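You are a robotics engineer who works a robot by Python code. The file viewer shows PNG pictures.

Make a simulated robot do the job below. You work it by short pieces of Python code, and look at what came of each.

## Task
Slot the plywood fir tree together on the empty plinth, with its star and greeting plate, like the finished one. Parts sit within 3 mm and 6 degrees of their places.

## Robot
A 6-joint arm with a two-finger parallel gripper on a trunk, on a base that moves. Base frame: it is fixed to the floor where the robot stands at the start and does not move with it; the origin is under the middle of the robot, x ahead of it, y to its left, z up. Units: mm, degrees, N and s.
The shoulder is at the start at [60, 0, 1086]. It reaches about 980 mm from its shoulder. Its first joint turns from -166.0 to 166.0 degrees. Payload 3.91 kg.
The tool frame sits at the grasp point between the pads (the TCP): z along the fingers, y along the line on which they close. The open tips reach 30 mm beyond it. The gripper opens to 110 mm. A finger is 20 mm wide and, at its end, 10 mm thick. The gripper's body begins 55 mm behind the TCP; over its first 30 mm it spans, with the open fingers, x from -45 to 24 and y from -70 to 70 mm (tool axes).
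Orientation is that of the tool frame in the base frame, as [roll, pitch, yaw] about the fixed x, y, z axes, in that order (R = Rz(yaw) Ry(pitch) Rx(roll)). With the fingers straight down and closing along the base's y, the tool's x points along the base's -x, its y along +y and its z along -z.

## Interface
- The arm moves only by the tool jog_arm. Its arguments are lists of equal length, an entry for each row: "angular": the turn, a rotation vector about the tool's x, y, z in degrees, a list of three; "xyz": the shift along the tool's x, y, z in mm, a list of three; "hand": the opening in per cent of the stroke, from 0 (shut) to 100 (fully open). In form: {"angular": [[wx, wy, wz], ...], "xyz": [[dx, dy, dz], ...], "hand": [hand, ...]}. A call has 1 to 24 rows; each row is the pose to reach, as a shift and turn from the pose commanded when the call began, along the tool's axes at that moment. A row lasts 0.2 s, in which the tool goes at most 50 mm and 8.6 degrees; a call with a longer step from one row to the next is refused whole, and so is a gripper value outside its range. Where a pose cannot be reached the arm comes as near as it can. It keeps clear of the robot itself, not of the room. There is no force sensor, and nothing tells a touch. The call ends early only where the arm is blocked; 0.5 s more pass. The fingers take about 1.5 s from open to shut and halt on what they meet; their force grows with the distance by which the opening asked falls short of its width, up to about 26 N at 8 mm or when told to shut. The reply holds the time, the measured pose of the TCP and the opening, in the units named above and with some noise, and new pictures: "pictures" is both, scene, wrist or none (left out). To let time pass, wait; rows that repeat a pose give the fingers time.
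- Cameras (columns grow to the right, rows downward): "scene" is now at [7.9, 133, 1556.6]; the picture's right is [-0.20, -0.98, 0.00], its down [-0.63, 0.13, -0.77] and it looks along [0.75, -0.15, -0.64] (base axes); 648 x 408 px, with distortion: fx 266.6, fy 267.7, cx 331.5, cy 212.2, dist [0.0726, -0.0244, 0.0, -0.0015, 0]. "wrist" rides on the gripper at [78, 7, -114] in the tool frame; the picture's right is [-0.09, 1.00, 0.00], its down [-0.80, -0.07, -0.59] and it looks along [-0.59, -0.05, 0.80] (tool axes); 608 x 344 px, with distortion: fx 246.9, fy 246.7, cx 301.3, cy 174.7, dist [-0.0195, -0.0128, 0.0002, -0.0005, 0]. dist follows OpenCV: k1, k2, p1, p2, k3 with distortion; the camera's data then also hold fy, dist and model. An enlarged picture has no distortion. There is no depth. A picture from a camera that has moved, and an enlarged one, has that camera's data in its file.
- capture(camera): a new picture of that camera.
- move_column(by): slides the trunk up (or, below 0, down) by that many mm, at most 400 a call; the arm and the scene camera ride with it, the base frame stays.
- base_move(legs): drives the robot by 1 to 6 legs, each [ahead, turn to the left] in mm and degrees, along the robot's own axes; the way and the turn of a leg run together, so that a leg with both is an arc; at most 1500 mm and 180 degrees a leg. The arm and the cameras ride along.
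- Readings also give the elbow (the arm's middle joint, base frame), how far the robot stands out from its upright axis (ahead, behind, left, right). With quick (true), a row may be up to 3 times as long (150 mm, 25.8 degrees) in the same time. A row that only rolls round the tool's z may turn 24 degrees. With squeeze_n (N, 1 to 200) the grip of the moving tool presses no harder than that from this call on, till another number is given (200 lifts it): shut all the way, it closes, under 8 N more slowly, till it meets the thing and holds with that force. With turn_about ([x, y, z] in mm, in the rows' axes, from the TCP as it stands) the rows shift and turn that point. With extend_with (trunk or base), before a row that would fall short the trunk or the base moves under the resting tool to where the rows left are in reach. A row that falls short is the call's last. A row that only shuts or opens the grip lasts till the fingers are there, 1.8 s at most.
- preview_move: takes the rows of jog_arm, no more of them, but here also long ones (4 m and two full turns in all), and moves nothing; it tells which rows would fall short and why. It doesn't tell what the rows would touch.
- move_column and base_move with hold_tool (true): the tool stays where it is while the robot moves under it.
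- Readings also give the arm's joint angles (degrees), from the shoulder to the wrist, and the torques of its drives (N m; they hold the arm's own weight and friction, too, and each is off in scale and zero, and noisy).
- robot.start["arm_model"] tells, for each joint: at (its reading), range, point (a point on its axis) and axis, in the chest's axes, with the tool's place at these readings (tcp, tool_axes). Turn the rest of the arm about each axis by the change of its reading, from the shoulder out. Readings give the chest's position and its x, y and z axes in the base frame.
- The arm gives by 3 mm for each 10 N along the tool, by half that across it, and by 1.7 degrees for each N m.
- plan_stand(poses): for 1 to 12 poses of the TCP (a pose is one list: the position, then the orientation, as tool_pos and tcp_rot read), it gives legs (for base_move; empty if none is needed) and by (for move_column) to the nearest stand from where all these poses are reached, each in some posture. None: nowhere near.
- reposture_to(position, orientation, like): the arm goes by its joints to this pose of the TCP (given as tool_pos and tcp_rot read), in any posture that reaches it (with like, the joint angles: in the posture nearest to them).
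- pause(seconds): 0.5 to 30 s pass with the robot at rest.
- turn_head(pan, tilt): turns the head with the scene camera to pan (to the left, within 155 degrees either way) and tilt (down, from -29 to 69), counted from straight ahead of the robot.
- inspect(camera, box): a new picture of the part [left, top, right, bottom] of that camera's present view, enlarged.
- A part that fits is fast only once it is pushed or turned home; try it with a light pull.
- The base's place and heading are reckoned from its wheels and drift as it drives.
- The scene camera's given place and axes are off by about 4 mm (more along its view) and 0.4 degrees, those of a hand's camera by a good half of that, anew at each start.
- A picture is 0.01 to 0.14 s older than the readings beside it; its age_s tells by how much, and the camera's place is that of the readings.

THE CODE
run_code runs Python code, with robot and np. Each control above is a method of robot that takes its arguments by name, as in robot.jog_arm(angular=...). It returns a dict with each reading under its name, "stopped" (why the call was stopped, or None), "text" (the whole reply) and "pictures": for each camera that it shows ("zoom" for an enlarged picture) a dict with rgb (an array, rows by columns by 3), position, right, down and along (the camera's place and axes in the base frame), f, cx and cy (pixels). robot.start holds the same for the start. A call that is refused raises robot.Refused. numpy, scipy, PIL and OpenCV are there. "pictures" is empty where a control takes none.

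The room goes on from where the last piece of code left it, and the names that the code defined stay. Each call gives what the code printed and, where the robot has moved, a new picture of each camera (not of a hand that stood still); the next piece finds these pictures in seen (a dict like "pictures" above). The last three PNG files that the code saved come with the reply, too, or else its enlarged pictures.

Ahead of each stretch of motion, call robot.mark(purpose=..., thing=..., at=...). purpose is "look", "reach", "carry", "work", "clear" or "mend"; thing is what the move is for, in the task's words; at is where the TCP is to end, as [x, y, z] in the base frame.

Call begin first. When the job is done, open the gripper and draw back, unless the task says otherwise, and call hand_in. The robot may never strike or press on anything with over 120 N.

Request:
begin()

```text
The code runs in /workdir/runs/start0.
time: 0.0
tool_pos: [379.6, -301.0, 1138.3]
tcp_rot: [179.9, 0.0, 179.9]
grip_width: 110.2
joint angles: [43.3, 7.8, 0.0, 109.0, 0.0, 63.2, -43.3]
joint torques: [0.36, -12.98, -0.13, -7.39, -0.08, 0.1, 0.05]
elbow: [124.4, -62.9, 1479.7]
trunk travel left (down, up): [-511.0, 99.0]
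robot x, y, heading: [-3.6, 1.0, -0.0]
stands out: [436.0, 260.0, 263.0, 371.0]
chest position: [-0.8, -0.2, 1085.4]
chest axes: [[1.0, 0.0, -0.0001], [0.0, 1.0, 0.0], [0.0001, 0.0, 1.0]]
head pan, tilt: [-11.4, 39.9]
at 0 s; pictures: scene, wrist
```

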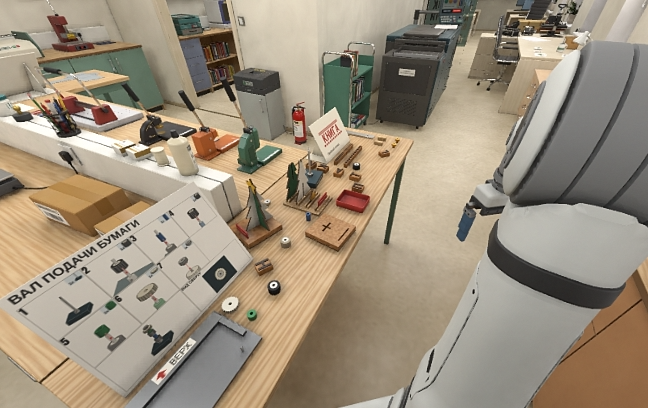

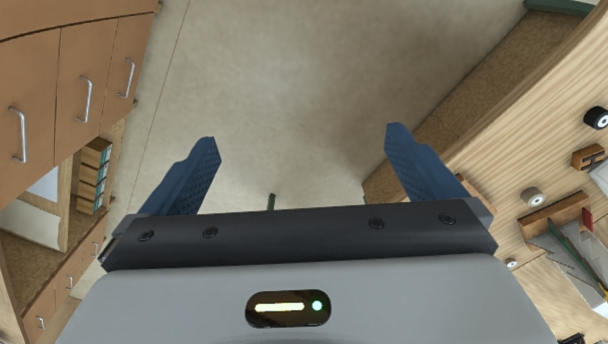

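```python
print(robot.start.keys())
for k,v in robot.start.items():
    if k!='pictures': print(k, v)
from PIL import Image
r=robot.inspect(camera='scene',box=[220,140,380,260])
z=r['pictures']['zoom']
print({k:v for k,v in z.items() if k!='rgb'}, z['rgb'].shape)
r=robot.inspect(camera='scene',box=[225,170,295,255])
r=robot.inspect(camera='scene',box=[275,145,365,255])
```

```text
dict_keys(['stopped', 'text', 'time', 'tool_pos', 'tcp_rot', 'grip_width', 'joint angles', 'joint torques', 'elbow', 'trunk travel left (down, up)', 'robot x, y, heading', 'stands out', 'chest position', 'chest axes', 'head pan, tilt', 'pictures', 'arm_model'])
stopped None
text time: 0.0
tool_pos: [379.6, -301.0, 1138.3]
tcp_rot: [179.9, 0.0, 179.9]
grip_width: 110.2
joint angles: [43.3, 7.8, 0.0, 109.0, 0.0, 63.2, -43.3]
joint torques: [0.36, -12.98, -0.13, -7.39, -0.08, 0.1, 0.05]
elbow: [124.4, -62.9, 1479.7]
trunk travel left (down, up): [-511.0, 99.0]
robot x, y, heading: [-3.6, 1.0, -0.0]
stands out: [436.0, 260.0, 263.0, 371.0]
chest position: [-0.8, -0.2, 1085.4]
chest axes: [[1.0, 0.0, -0.0001], [0.0, 1.0, 0.0], [0.0001, 0.0, 1.0]]
head pan, tilt: [-11.4, 39.9]
time 0.0
tool_pos [379.6, -301.0, 1138.3]
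tcp_rot [179.9, 0.0, 179.9]
grip_width 110.2
joint angles [43.3, 7.8, 0.0, 109.0, 0.0, 63.2, -43.3]
joint torques [0.36, -12.98, -0.13, -7.39, -0.08, 0.1, 0.05]
elbow [124.4, -62.9, 1479.7]
trunk travel left (down, up) [-511.0, 99.0]
robot x, y, heading [-3.6, 1.0, -0.0]
stands out [436.0, 260.0, 263.0, 371.0]
chest position [-0.8, -0.2, 1085.4]
chest axes [[1.0, 0.0, -0.0001], [0.0, 1.0, 0.0], [0.0001, 0.0, 1.0]]
head pan, tilt [-11.4, 39.9]
arm_model {'at': [43.26, 7.81, 0.0, 108.98, 0.0, 63.21, -43.26], 'range': [[-164.0, 164.0], [-84.0, 118.0], [0.0, 0.0], [2.0, 147.0], [-164.0, 164.0], [-115.0, 115.0], [-172.0, 172.0]], 'point': [[59.9, 0.0, -159.8], [59.9, 0.0, 0.2], [71.8, -11.2, 119.0], [126.8, -62.9, 391.3], [216.1, -147.0, 371.7], [379.7, -300.9, 258.3], [379.7, -300.9, 188.3]], 'axis': [[0.0001, 0.0, -1.0], [0.6853, 0.7282, 0.0], [0.0, 0.0, 0.0], [0.6853, 0.7282, 0.0], [0.6501, -0.6118, -0.4507], [0.6853, 0.7282, 0.0], [0.0, -0.0001, -1.0]], 'slides': [False, False, False, False, False, False, False], 'tcp': [379.7, -300.9, 53.3], 'tool_axes': [[-1.0, 0.0, 0.0], [0.0, 1.0, -0.0001], [0.0, -0.0001, -1.0]]}
{'position': array([   7.9,  133. , 1556.6]), 'right': array([-0.1975, -0.9803,  0.    ]), 'down': array([-0.6294,  0.1268, -0.7667]), 'along': array([ 0.7516, -0.1515, -0.642 ]), 'f': 920.8, 'cx': 430.2, 'cy': 246.5, 'age_s': 0.033} (411, 648, 3)
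at 0 s; pictures: 002_zoom.png, 003_zoom.png, 004_zoom.png
```

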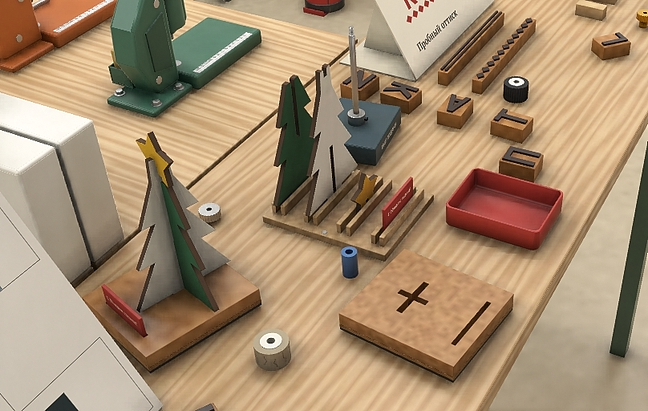

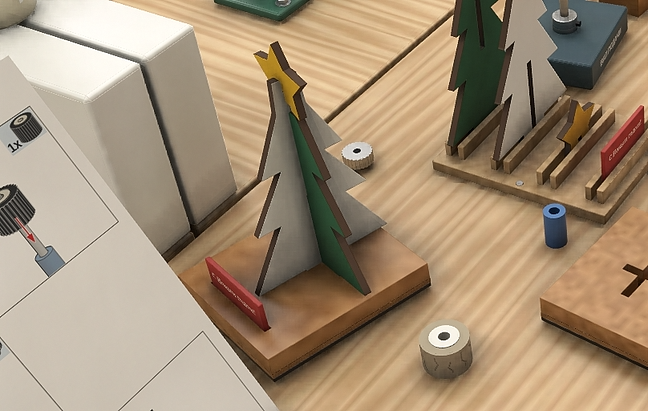

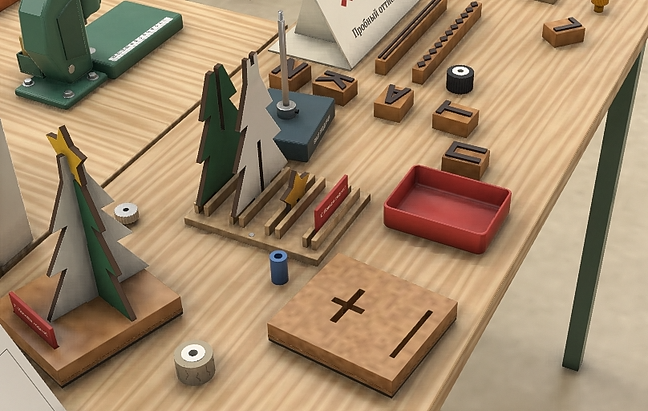

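```python
import cv2, pickle
def zoom(cam, box, name=None, up=2):
    r=robot.inspect(camera=cam,box=box)
    z=r['pictures']['zoom']
    if name:
        im=Image.fromarray(z['rgb'])
        im=im.resize((im.width*up,im.height*up),Image.LANCZOS)
        im.save(name)
    return z
def info(z): 
    return {k:(np.round(v,4).tolist() if k!='rgb' else v.shape) if not isinstance(v,str) else v for k,v in z.items()}
Z={}
Z['s0_rack']=zoom('scene',[278,150,342,214],'a.png');print(info(Z['s0_rack']))
Z['s0_pl']=zoom('scene',[298,205,362,255],'b.png');print(info(Z['s0_pl']))
Z['s0_fin']=zoom('scene',[226,175,290,252],'c.png');print(info(Z['s0_fin']))
print(info(robot.start['pictures']['scene']))
print(info(robot.start['pictures']['wrist']))
```

```text
{'position': [7.9, 133.0, 1556.6], 'right': [-0.1975, -0.9803, 0.0], 'down': [-0.6294, 0.1268, -0.7667], 'along': [0.7516, -0.1515, -0.642], 'f': 1725.0, 'cx': 462.4, 'cy': 399.0, 'age_s': 0.033, 'rgb': (411, 648, 3)}
{'position': [7.9, 133.0, 1556.6], 'right': [-0.1975, -0.9803, 0.0], 'down': [-0.6294, 0.1268, -0.7667], 'along': [0.7516, -0.1515, -0.642], 'f': 2201.5, 'cx': 335.9, 'cy': 58.9, 'age_s': 0.033, 'rgb': (411, 648, 3)}
{'position': [7.9, 133.0, 1556.6], 'right': [-0.1975, -0.9803, 0.0], 'down': [-0.6294, 0.1268, -0.7667], 'along': [0.7516, -0.1515, -0.642], 'f': 1431.5, 'cx': 714.5, 'cy': 198.3, 'age_s': 0.033, 'rgb': (411, 648, 3)}
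{'position': [7.9, 133.0, 1556.6], 'right': [-0.1975, -0.9803, 0.0], 'down': [-0.6294, 0.1268, -0.7667], 'along': [0.7516, -0.1515, -0.642], 'f': 266.6, 'cx': 331.5, 'cy': 212.2, 'fy': 267.7, 'dist': [0.0726, -0.0244, 0.0, -0.0015, 0.0], 'model': 'radial', 'age_s': 0.033, 'rgb': (408, 648, 3)}
{'position': [301.3, -294.5, 1252.9], 'right': [0.0879, 0.9961, 0.0007], 'down': [0.8007, -0.0711, 0.5947], 'along': [0.5925, -0.0518, -0.804], 'f': 246.9, 'cx': 301.3, 'cy': 174.7, 'fy': 246.7, 'dist': [-0.0195, -0.0128, 0.0002, -0.0005, 0.0], 'model': 'radial', 'age_s': 0.016, 'rgb': (344, 608, 3)}
at 0 s; pictures: a.png, b.png, c.png
```

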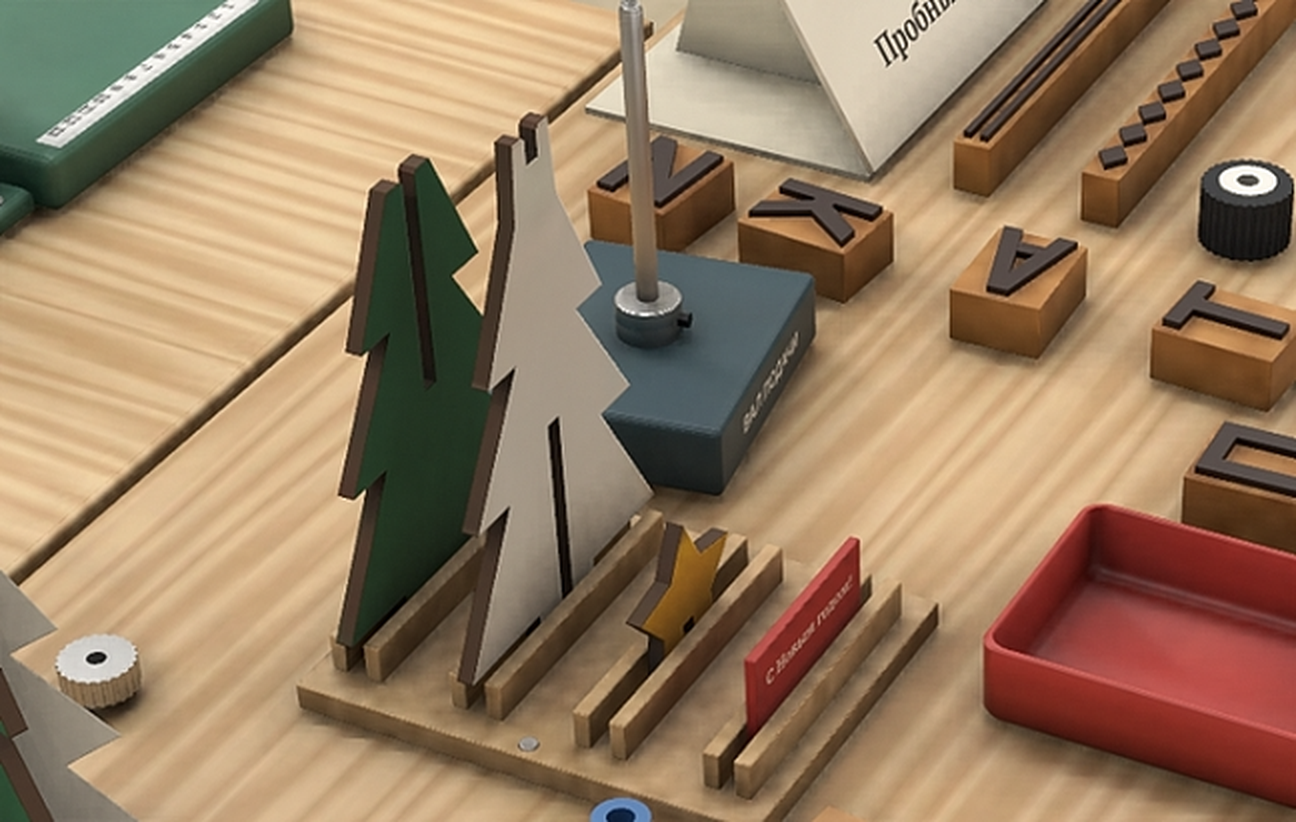

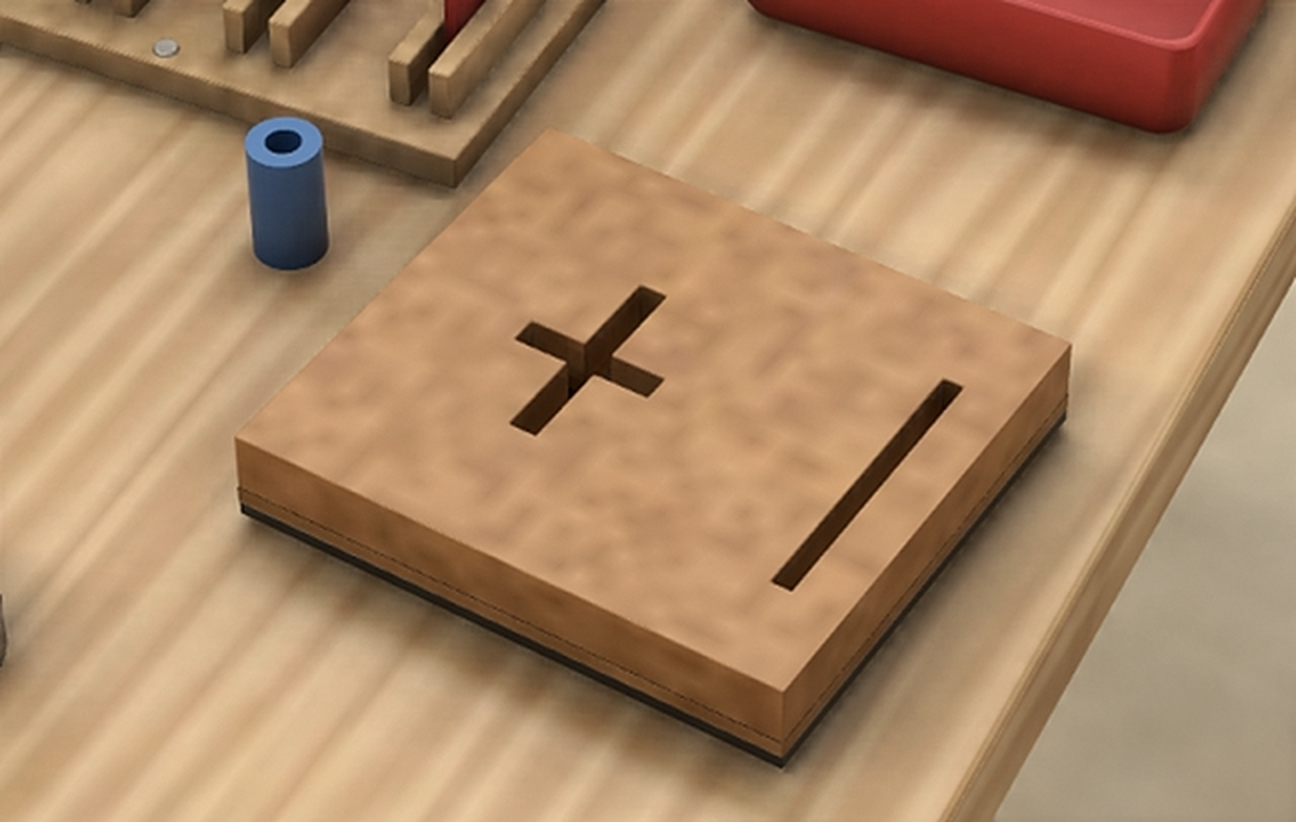

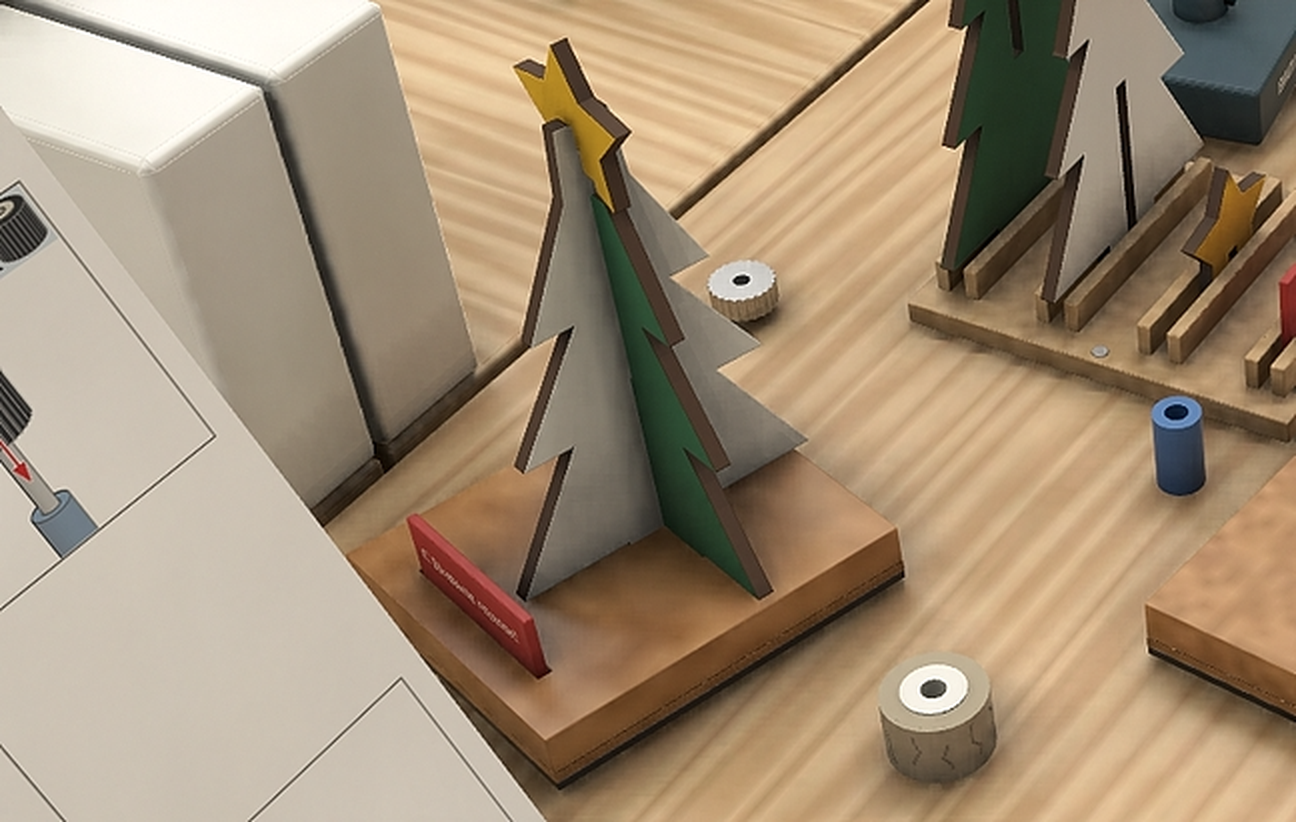

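```python
def ray(p,u,v):
    x=(u-p['cx'])/p['f']; y=(v-p['cy'])/p.get('fy',p['f'])
    if 'dist' in p and p['dist'] is not None:
        K=np.array([[p['f'],0,p['cx']],[0,p.get('fy',p['f']),p['cy']],[0,0,1.]])
        x,y=cv2.undistortPoints(np.array([[[u,v]]],float),K,np.array(p['dist'],float))[0,0]
    d=np.array(p['along'])+x*np.array(p['right'])+y*np.array(p['down'])
    return np.array(p['position'],float), d/np.linalg.norm(d)
def proj(p,P):
    P=np.atleast_2d(np.array(P,float))-np.array(p['position'])
    c=np.stack([P@np.array(p['right']),P@np.array(p['down']),P@np.array(p['along'])],1)
    x=c[:,0]/c[:,2]; y=c[:,1]/c[:,2]
    if 'dist' in p and p['dist'] is not None:
        k1,k2,p1,p2,k3=p['dist']; r2=x*x+y*y; s=1+k1*r2+k2*r2**2+k3*r2**3
        x,y=x*s+2*p1*x*y+p2*(r2+2*x*x), y*s+p1*(r2+2*y*y)+2*p2*x*y
    return np.stack([p['cx']+p['f']*x,p['cy']+p.get('fy',p['f'])*y],1)
def onz(p,u,v,z):
    o,d=ray(p,u,v); return o+d*(z-o[2])/d[2]
def onplane(p,u,v,P0,n):
    o,d=ray(p,u,v); return o+d*((np.array(P0)-o)@n)/(d@n)
def tri(obs):
    A=np.zeros((3,3));b=np.zeros(3);R=[]
    for p,u,v in obs:
        o,d=ray(p,u,v);M=np.eye(3)-np.outer(d,d);A+=M;b+=M@o;R.append((o,M))
    X=np.linalg.solve(A,b)
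    return X,[round(float(np.linalg.norm(M@(X-o))),2) for o,M in R]
def U(x): return (x+0.5)/2-0.5   # from 2x picture to original pixel
Z['w0_a']=zoom('wrist',[490,160,608,260],'a.png');print(info(Z['w0_a']))
Z['w0_b']=zoom('wrist',[520,90,608,190],'b.png');print(info(Z['w0_b']))
Z['s0_b']=zoom('scene',[240,228,310,300],'c.png');print(info(Z['s0_b']))
```

```text
{'position': [301.3, -294.5, 1252.9], 'right': [0.0879, 0.9961, 0.0007], 'down': [0.8007, -0.0711, 0.5947], 'along': [0.5925, -0.0518, -0.804], 'f': 775.3, 'cx': -529.1, 'cy': 50.4, 'age_s': 0.016, 'rgb': (346, 608, 3)}
{'position': [301.3, -294.5, 1252.9], 'right': [0.0879, 0.9961, 0.0007], 'down': [0.8007, -0.0711, 0.5947], 'along': [0.5925, -0.0518, -0.804], 'f': 774.6, 'cx': -579.4, 'cy': 293.5, 'age_s': 0.016, 'rgb': (346, 608, 3)}
{'position': [7.9, 133.0, 1556.6], 'right': [-0.1975, -0.9803, 0.0], 'down': [-0.6294, 0.1268, -0.7667], 'along': [0.7516, -0.1515, -0.642], 'f': 1538.1, 'cx': 646.7, 'cy': -90.0, 'age_s': 0.033, 'rgb': (411, 648, 3)}
at 0 s; pictures: a.png, b.png, c.png
```

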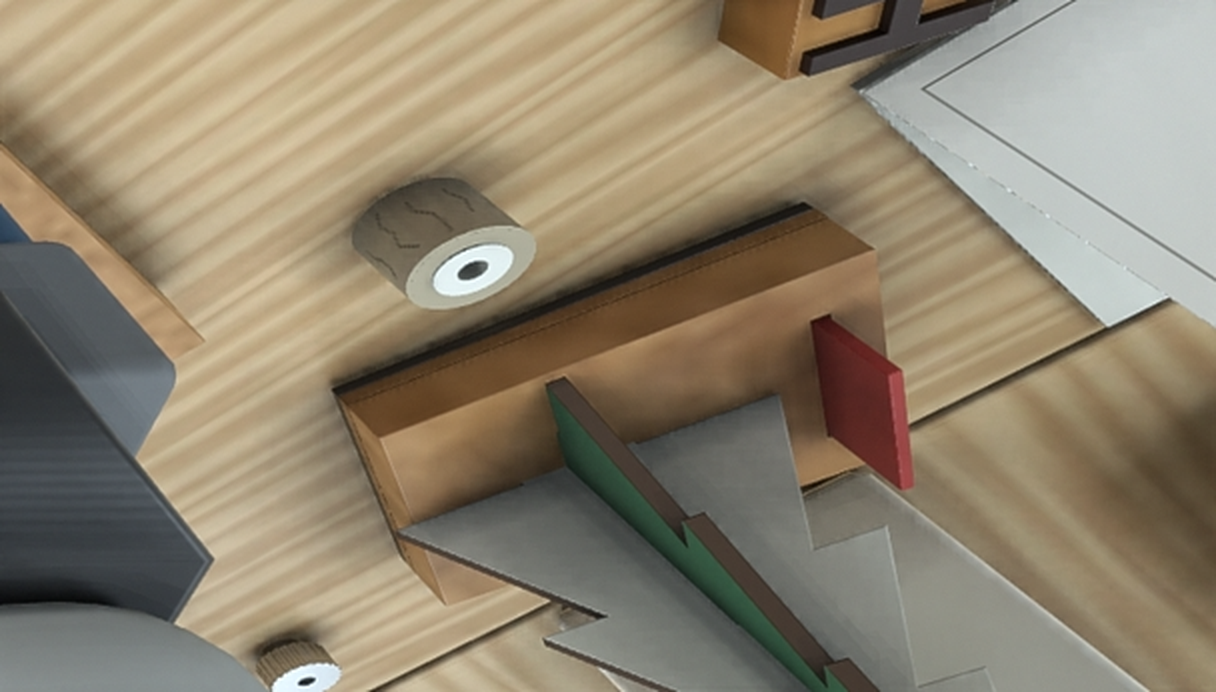

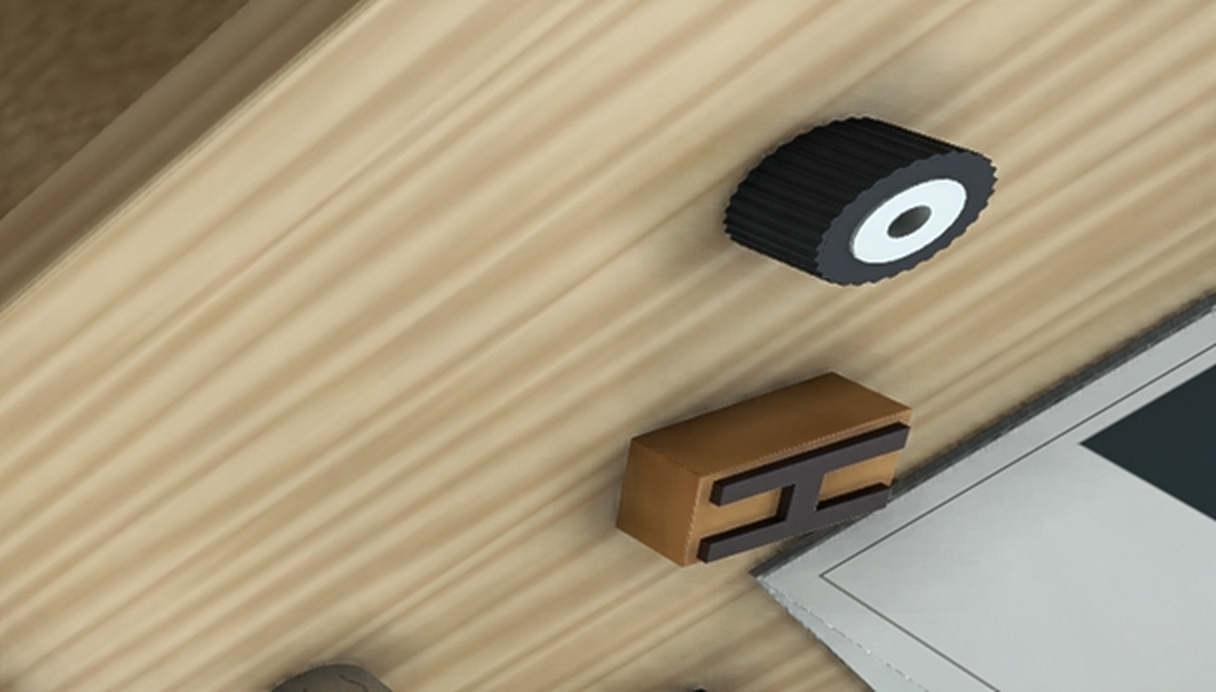

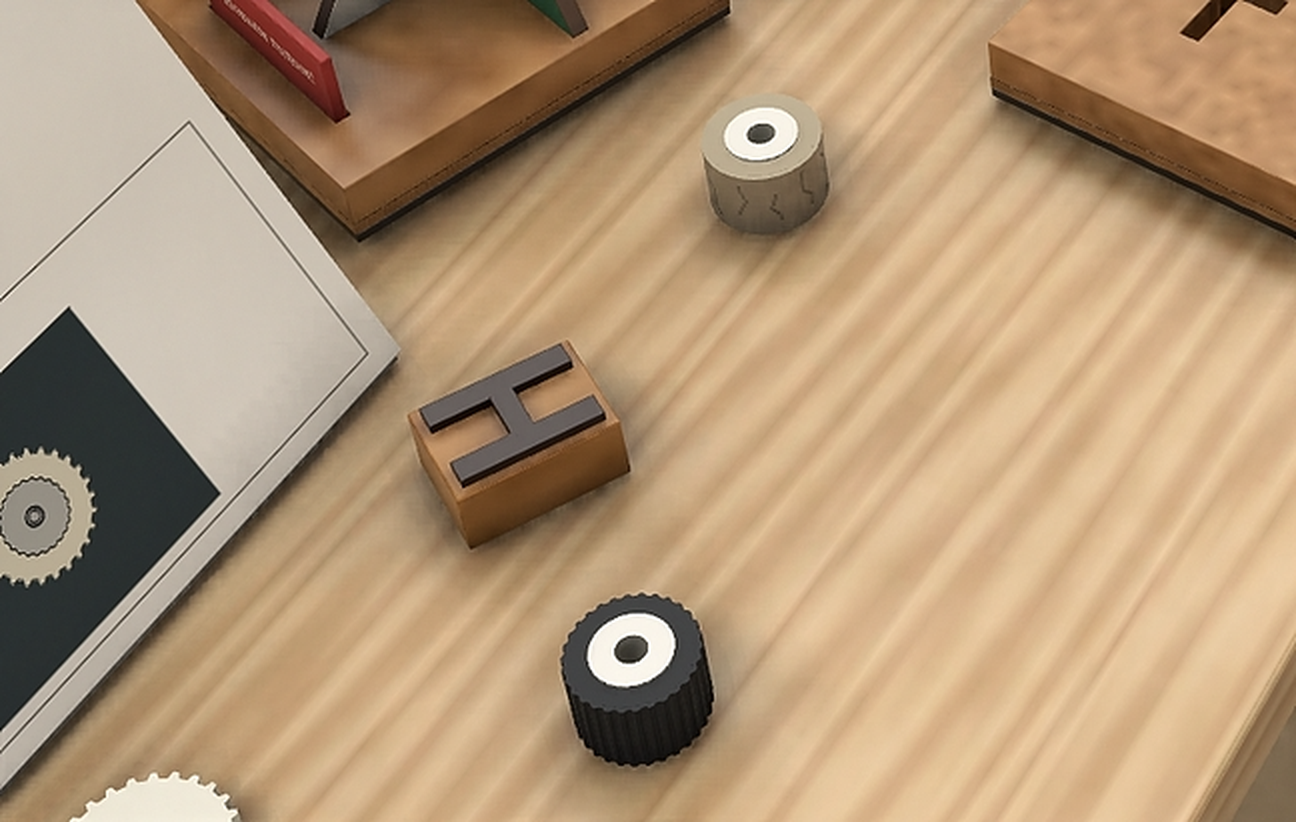

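```python
def T2(*o): return tri([(Z[n],U(u),U(v)) for n,u,v in o])
print('beige',T2(('w0_a',472,270),('s0_b',760,133)))
print('black',T2(('w0_b',909,221),('s0_b',630,649)))
print('fin top corner near',T2(('w0_a',875,250),('s0_fin',547,739)))
print('fin bot corner near',T2(('w0_a',806,203),('s0_fin',561,789)))
print('fin top corner right',T2(('w0_a',383,436),('s0_fin',899,528)))
print('fin bot corner right',T2(('w0_a',332,389),('s0_fin',904,577)))
print('small gear',T2(('w0_a',305,681),('s0_fin',741,280)))
print('emptyplinth corner',T2(('w0_a',204,341),('s0_pl',235,438)))
print('white tip',T2(('w0_a',398,531),('s0_fin',808,440)))
print('plate top',T2(('w0_a',903,371),('s0_fin',524,611)))
```

```text
beige (array([680.13904151, 162.3231372 , 887.02498662]), [0.53, 0.53])
black (array([502.54130732, 207.59765387, 886.19386327]), [0.85, 0.85])
fin top corner near (array([681.87671226, 284.42357684, 887.20171698]), [0.81, 0.81])
fin bot corner near (array([681.51008197, 284.41756532, 864.40235335]), [1.02, 1.02])
fin top corner right (array([757.82172682, 168.44956949, 888.56663186]), [0.41, 0.41])
fin bot corner right (array([760.26731147, 169.52075563, 863.82104029]), [0.84, 0.84])
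small gear (array([927.56075447, 221.00150656, 876.61144157]), [0.69, 0.69])
emptyplinth corner (array([705.62881432,  89.7905795 , 886.70622572]), [0.76, 0.76])
white tip (array([811.7436883 , 197.59112197, 888.51049566]), [0.81, 0.81])
plate top (array([712.43440785, 287.52788184, 912.93894638]), [1.01, 1.01])
at 0 s; pictures: none, as the robot has not moved
```

```python
np.set_printoptions(precision=1,suppress=True)
def OZ(n,u,v,z): return onz(Z[n],U(u),U(v),z)
pc=[OZ('s0_pl',*q,887) for q in [(235,438),(548,127),(1072,345),(783,690)]]
for i in range(4): print(pc[i], np.linalg.norm(pc[(i+1)%4]-pc[i]), np.degrees(np.arctan2(*(pc[(i+1)%4]-pc[i])[1::-1])))
for nm,qs in dict(long=[(510,423),(641,285),(667,296),(535,436)],short=[(515,337),(529,321),(664,379),(650,397)],plate=[(772,582),(943,379),(964,386),(793,591)]).items():
    P=[OZ('s0_pl',*q,887) for q in qs]; print(nm,np.mean(P,0),[round(np.linalg.norm(P[(i+1)%4]-P[i]),1) for i in range(4)])
print('rack base bottom', OZ('s0_rack',298,707,863), OZ('s0_pl',455,186,863), OZ('s0_rack',939,625,863))
S=robot.start['pictures']['scene']
for q in [(412,141),(264,405),(340,268)]: print('edge',onz(S,*q,863))
print('leg foot',onz(S,387,243,0))
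print('right cabinet',onz(S,527,400,0),onz(S,600,310,0))
Image.fromarray(S['rgb']).resize((1296,816),Image.LANCZOS).save('a.png')
Image.fromarray(robot.start['pictures']['wrist']['rgb']).resize((1216,688),Image.LANCZOS).save('b.png')
```

```text
[704.2  89.9 887. ] 124.29160827788706 -43.43901735213709
[794.5   4.4 887. ] 140.6196049369746 -133.9133035758733
[696.9 -96.9 887. ] 123.29752494375421 135.97003226953092
[608.3 -11.2 887. ] 139.34321110556522 46.493805700544314
long [713.8   9.5 887. ] [np.float64(53.2), np.float64(7.0), np.float64(53.7), np.float64(6.9)]
short [714.    9.6 887. ] [np.float64(6.1), np.float64(35.8), np.float64(6.5), np.float64(36.0)]
plate [663.7 -42.7 887. ] [np.float64(73.3), np.float64(5.1), np.float64(73.7), np.float64(5.1)]
rack base bottom [905.2 159.1 863. ] [805.3  25.7 863. ] [907.3 -52.9 863. ]
edge [1360.5 -620.6  863. ]
edge [220.8 237.  863. ]
edge [539.8  -2.4 863. ]
leg foot [1369.4 -593.     0. ]
right cabinet [ 263.6 -883.9    0. ] [  592.3 -1667.4     0. ]
at 0 s; pictures: a.png, b.png
```

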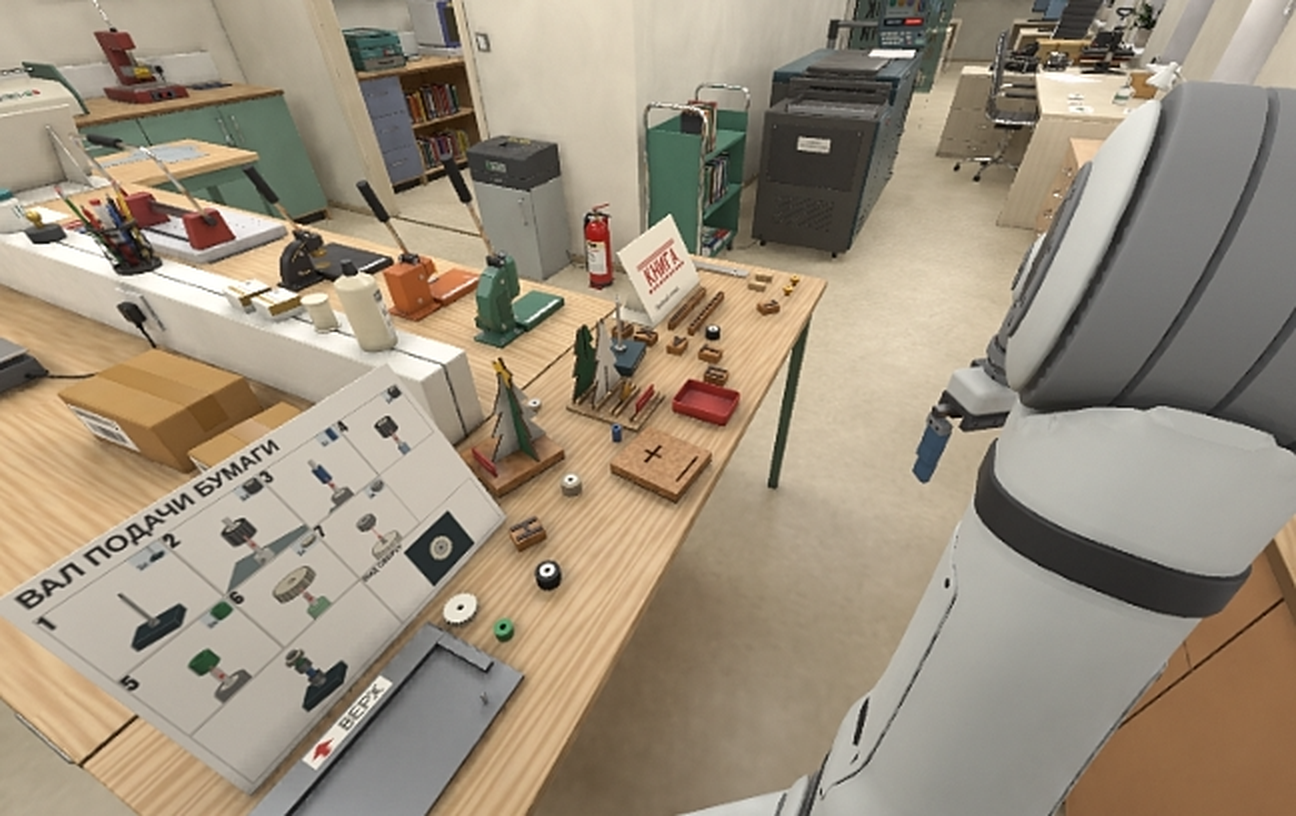

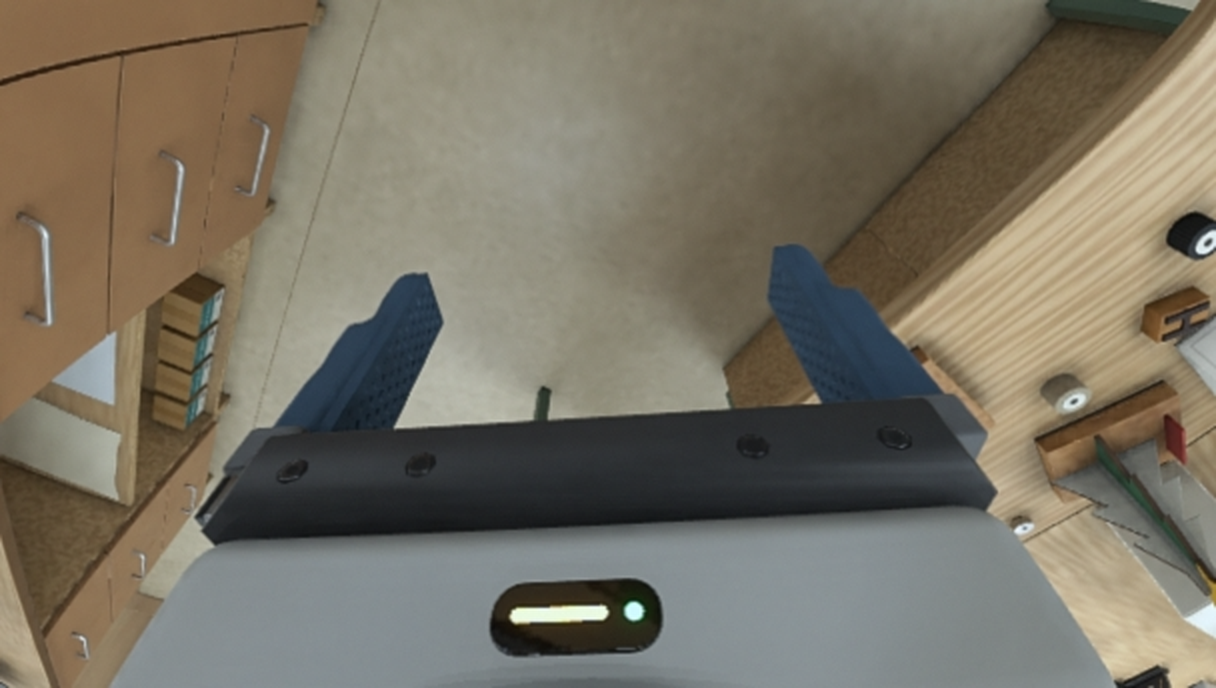

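```python
W=robot.start['pictures']['wrist']
a=np.radians(-36.9); es=np.array([np.cos(a),np.sin(a),0]); en=np.array([-np.sin(a),np.cos(a),0]); ez=np.array([0,0,1.])
def sn(P): return np.array([P@es,P@en,P[2]])
for z in (0,200):
  for q in [(1050,22),(725,368),(1050,8),(545,388),(305,25),(265,210),(225,400)]:
    print(z,q,sn(onz(W,U(q[0]),U(q[1]),z)))
# rails
for nm,q in dict(r1=(345,670),r2=(378,681),r3=(465,708),r4=(497,720),r5=(588,748),r6=(620,759),r7=(716,789),r8=(748,799)).items():
    print(nm,sn(OZ('s0_rack',*q,871)))
print('rack top corner',sn(OZ('s0_rack',297,686,871)),sn(OZ('s0_rack',298,707,863)))
Z['w0_c']=zoom('wrist',[340,0,608,200],'a.png')
Z['s0_g']=zoom('scene',[440,150,540,250],'b.png')
```

```text
0 (1050, 22) [-75.3 796.5   0. ]
0 (725, 368) [1057.8  810.4    0. ]
0 (1050, 8) [-91.6 772.1   0. ]
0 (545, 388) [1442.   353.8    0. ]
0 (305, 25) [ 802.2 -571.5    0. ]
0 (265, 210) [1284.4 -565.1    0. ]
0 (225, 400) [2079.6 -564.8    0. ]
200 (1050, 22) [  3.4 660.7 200. ]
200 (725, 368) [955.7 672.4 200. ]
200 (1050, 8) [-10.3 640.1 200. ]
200 (545, 388) [1278.5  288.6  200. ]
200 (305, 25) [ 740.8 -488.9  200. ]
200 (265, 210) [1146.1 -483.6  200. ]
200 (225, 400) [1814.4 -483.3  200. ]
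r1 [643.  661.2 871. ]
r2 [642.7 648.5 871. ]
r3 [642.8 615.8 871. ]
r4 [641.9 603.4 871. ]
r5 [642.1 570.2 871. ]
r6 [641.6 558.4 871. ]
r7 [641.6 524.3 871. ]
r8 [641.6 513.1 871. ]
rack top corner [629.3 670.6 871. ] [628.3 670.7 863. ]
at 0 s; pictures: a.png, b.png
```

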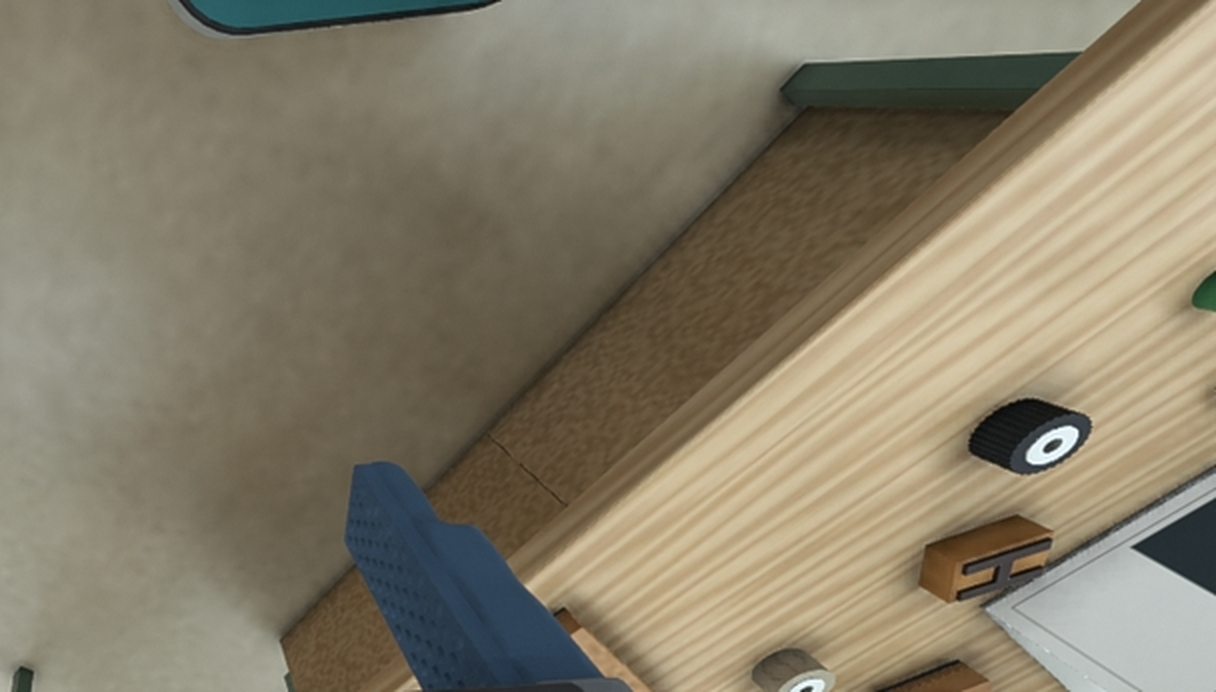

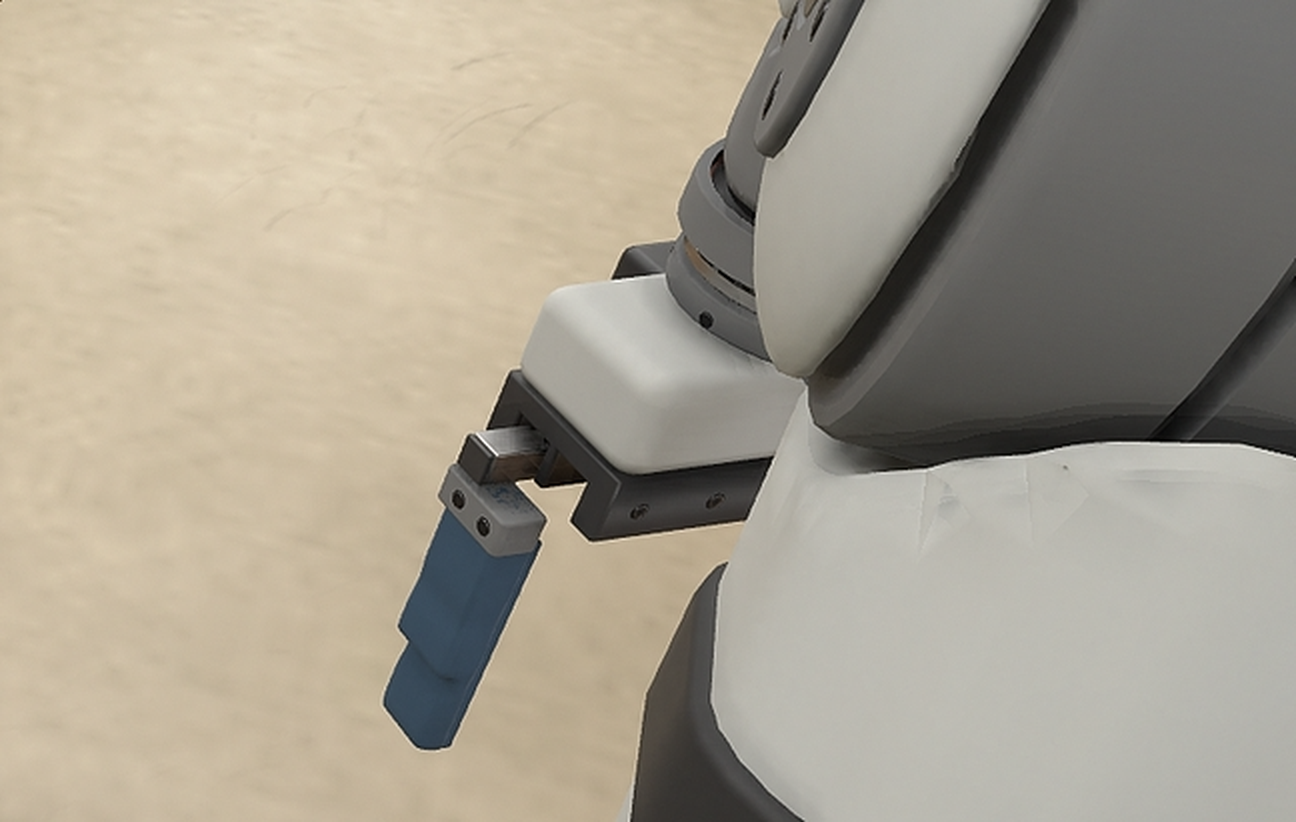

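```python
def PL(nm,u,v,n0): return sn(onplane(Z[nm],U(u),U(v),en*n0,en))
for nm,n0,qs in [('green',652,[(355,647),(384,482),(357,498),(390,333),(364,353),(386,193),(398,182),(414,168),(428,158),(478,251),(453,275),(436,380),(427,389),(407,597)]),
 ('white',606.5,[(474,686),(510,508),(478,535),(515,368),(489,390),(513,232),(511,147),(524,137),(526,166),(538,157),(534,127),(545,116),(553,190),(602,285),(578,309),(630,384),(601,416),(653,492),(549,427),(559,417),(540,618)]),
 ('star',561,[(643,628),(675,580),(683,530),(700,553),(727,531),(712,596),(663,640),(685,622),(693,617)]),
 ('plate',517,[(756,661),(860,541),(756,730),(858,600)])]:
    print(nm)
    for q in qs: print('  ',q,PL('s0_rack',*q,n0))
print('shaft top/base'); 
for z in (890,900,910): print(sn(OZ('s0_rack',648,297,z)))
```

```text
green
   (355, 647) [637.7 652.  887.1]
   (384, 482) [663.8 652.  934.6]
   (357, 498) [648.8 652.  937.9]
   (390, 333) [676.2 652.  982.6]
   (364, 353) [661.6 652.  983.7]
   (386, 193) [ 682.4  652.  1028.5]
   (398, 182) [ 689.2  652.  1028.7]
   (414, 168) [ 698.3  652.  1028.9]
   (428, 158) [ 706.3  652.  1028.3]
   (478, 251) [728.6 652.  983.4]
   (453, 275) [713.3 652.  982.9]
   (436, 380) [697.9 652.  952.6]
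   (427, 389) [692.5 652.  952.4]
   (407, 597) [668.6 652.  886.2]
white
   (474, 686) [635.7 606.5 888.1]
   (510, 508) [665.1 606.5 937.5]
   (478, 535) [646.3 606.5 939.3]
   (515, 368) [675.  606.5 983.1]
   (489, 390) [659.9 606.5 984.1]
   (513, 232) [ 680.4  606.5 1027.7]
   (511, 147) [ 683.3  606.5 1054.6]
   (524, 137) [ 690.7  606.5 1054.2]
   (526, 166) [ 690.5  606.5 1044.7]
   (538, 157) [ 697.4  606.5 1044.2]
   (534, 127) [ 696.5  606.5 1054.6]
   (545, 116) [ 703.   606.5 1055. ]
   (553, 190) [ 704.2  606.5 1029.5]
   (602, 285) [728.4 606.5 982.9]
   (578, 309) [713.2 606.5 982.6]
   (630, 384) [741.4 606.5 938.3]
   (601, 416) [722.2 606.5 937.4]
   (653, 492) [751.7 606.5 889.1]
   (549, 427) [691.1 606.5 951.9]
   (559, 417) [697.3 606.5 951.9]
   (540, 618) [676.4 606.5 887.1]
star
   (643, 628) [664.8 561.  905.8]
   (675, 580) [686.  561.  910.3]
   (683, 530) [692.7 561.  925.3]
   (700, 553) [702.6 561.  910. ]
   (727, 531) [720.7 561.  907. ]
   (712, 596) [708.9 561.  888.7]
   (663, 640) [676.5 561.  893.1]
   (685, 622) [690.8 561.  890.5]
   (693, 617) [696. 561. 889.]
plate
   (756, 661) [657.3 517.  912.7]
   (860, 541) [728.8 517.  911.3]
   (756, 730) [655.5 517.  886.9]
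   (858, 600) [726.7 517.  889.2]
shaft top/base
[858.3 667.5 890. ]
[844.3 659.2 900. ]
[830.3 650.8 910. ]
at 0 s; pictures: none, as the robot has not moved
```

```python
robot.mark(purpose='reach',thing='greeting plate',at=[865,0,990])
r=robot.base_move(legs=[[0,-33],[370,0],[0,48]])
print(r['text'])
```

```text
time: 7.3
tool_pos: [757.6, -404.0, 1139.5]
tcp_rot: [-180.0, 0.1, -165.4]
grip_width: 110.2
joint angles: [43.3, 7.8, 0.0, 109.0, 0.0, 63.2, -43.3]
joint torques: [0.37, -13.31, 0.06, -7.4, -0.07, 0.09, 0.08]
elbow: [455.8, -237.6, 1478.6]
trunk travel left (down, up): [-511.0, 99.0]
robot x, y, heading: [314.2, -212.0, 14.5]
stands out: [436.0, 260.0, 263.0, 371.0]
chest position: [315.9, -207.0, 1087.3]
chest axes: [[0.9682, 0.2502, 0.0001], [-0.2502, 0.9682, 0.0001], [0.0, -0.0001, 1.0]]
head pan, tilt: [-11.4, 39.9]
at 7 s; pictures: scene, wrist
```

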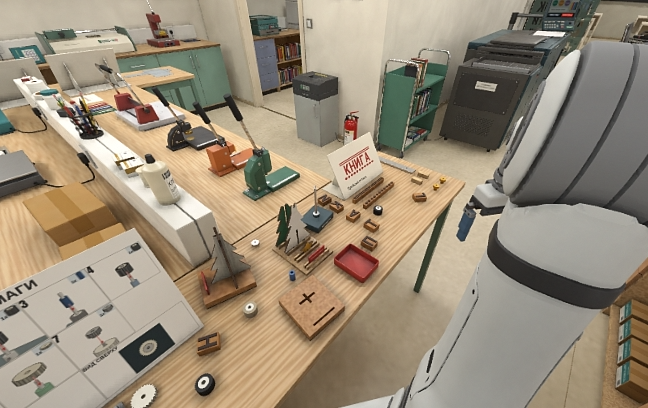

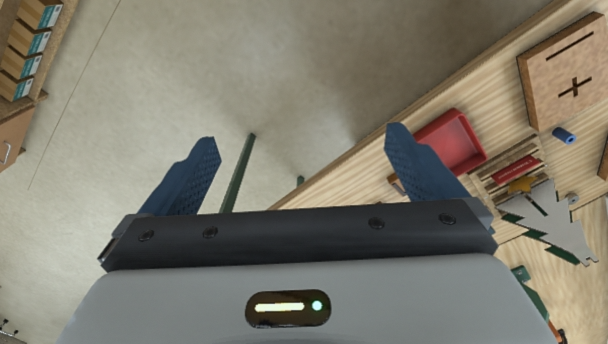

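```python
r=robot.capture(camera='scene'); print(r.keys()); print(r['text'])
Z['s1_pl']=zoom('scene',[276,274,348,342],'a.png');print(info(Z['s1_pl']))
Z['s1_rack']=zoom('scene',[268,198,340,280],'b.png');print(info(Z['s1_rack']))
Z['w1_pl']=zoom('wrist',[508,10,608,140],'c.png');print(info(Z['w1_pl']))
```

```text
dict_keys(['stopped', 'text', 'taken', 'pictures'])
taken
{'position': [289.4, -77.0, 1556.6], 'right': [0.054, -0.9985, -0.0001], 'down': [-0.641, -0.0345, -0.7668], 'along': [0.7656, 0.0415, -0.6419], 'f': 1653.8, 'cx': 443.5, 'cy': -379.4, 'age_s': 0.041, 'rgb': (411, 648, 3)}
{'position': [289.4, -77.0, 1556.6], 'right': [0.054, -0.9985, -0.0001], 'down': [-0.641, -0.0345, -0.7668], 'along': [0.7656, 0.0415, -0.6419], 'f': 1345.2, 'cx': 461.7, 'cy': 71.3, 'age_s': 0.041, 'rgb': (411, 648, 3)}
{'position': [681.2, -416.0, 1252.8], 'right': [-0.164, 0.9864, -0.0003], 'down': [0.7934, 0.1321, 0.5941], 'along': [0.5862, 0.0972, -0.8043], 'f': 532.6, 'cx': -225.9, 'cy': 422.3, 'age_s': 0.024, 'rgb': (346, 608, 3)}
at 7 s; pictures: a.png, b.png, c.png
```

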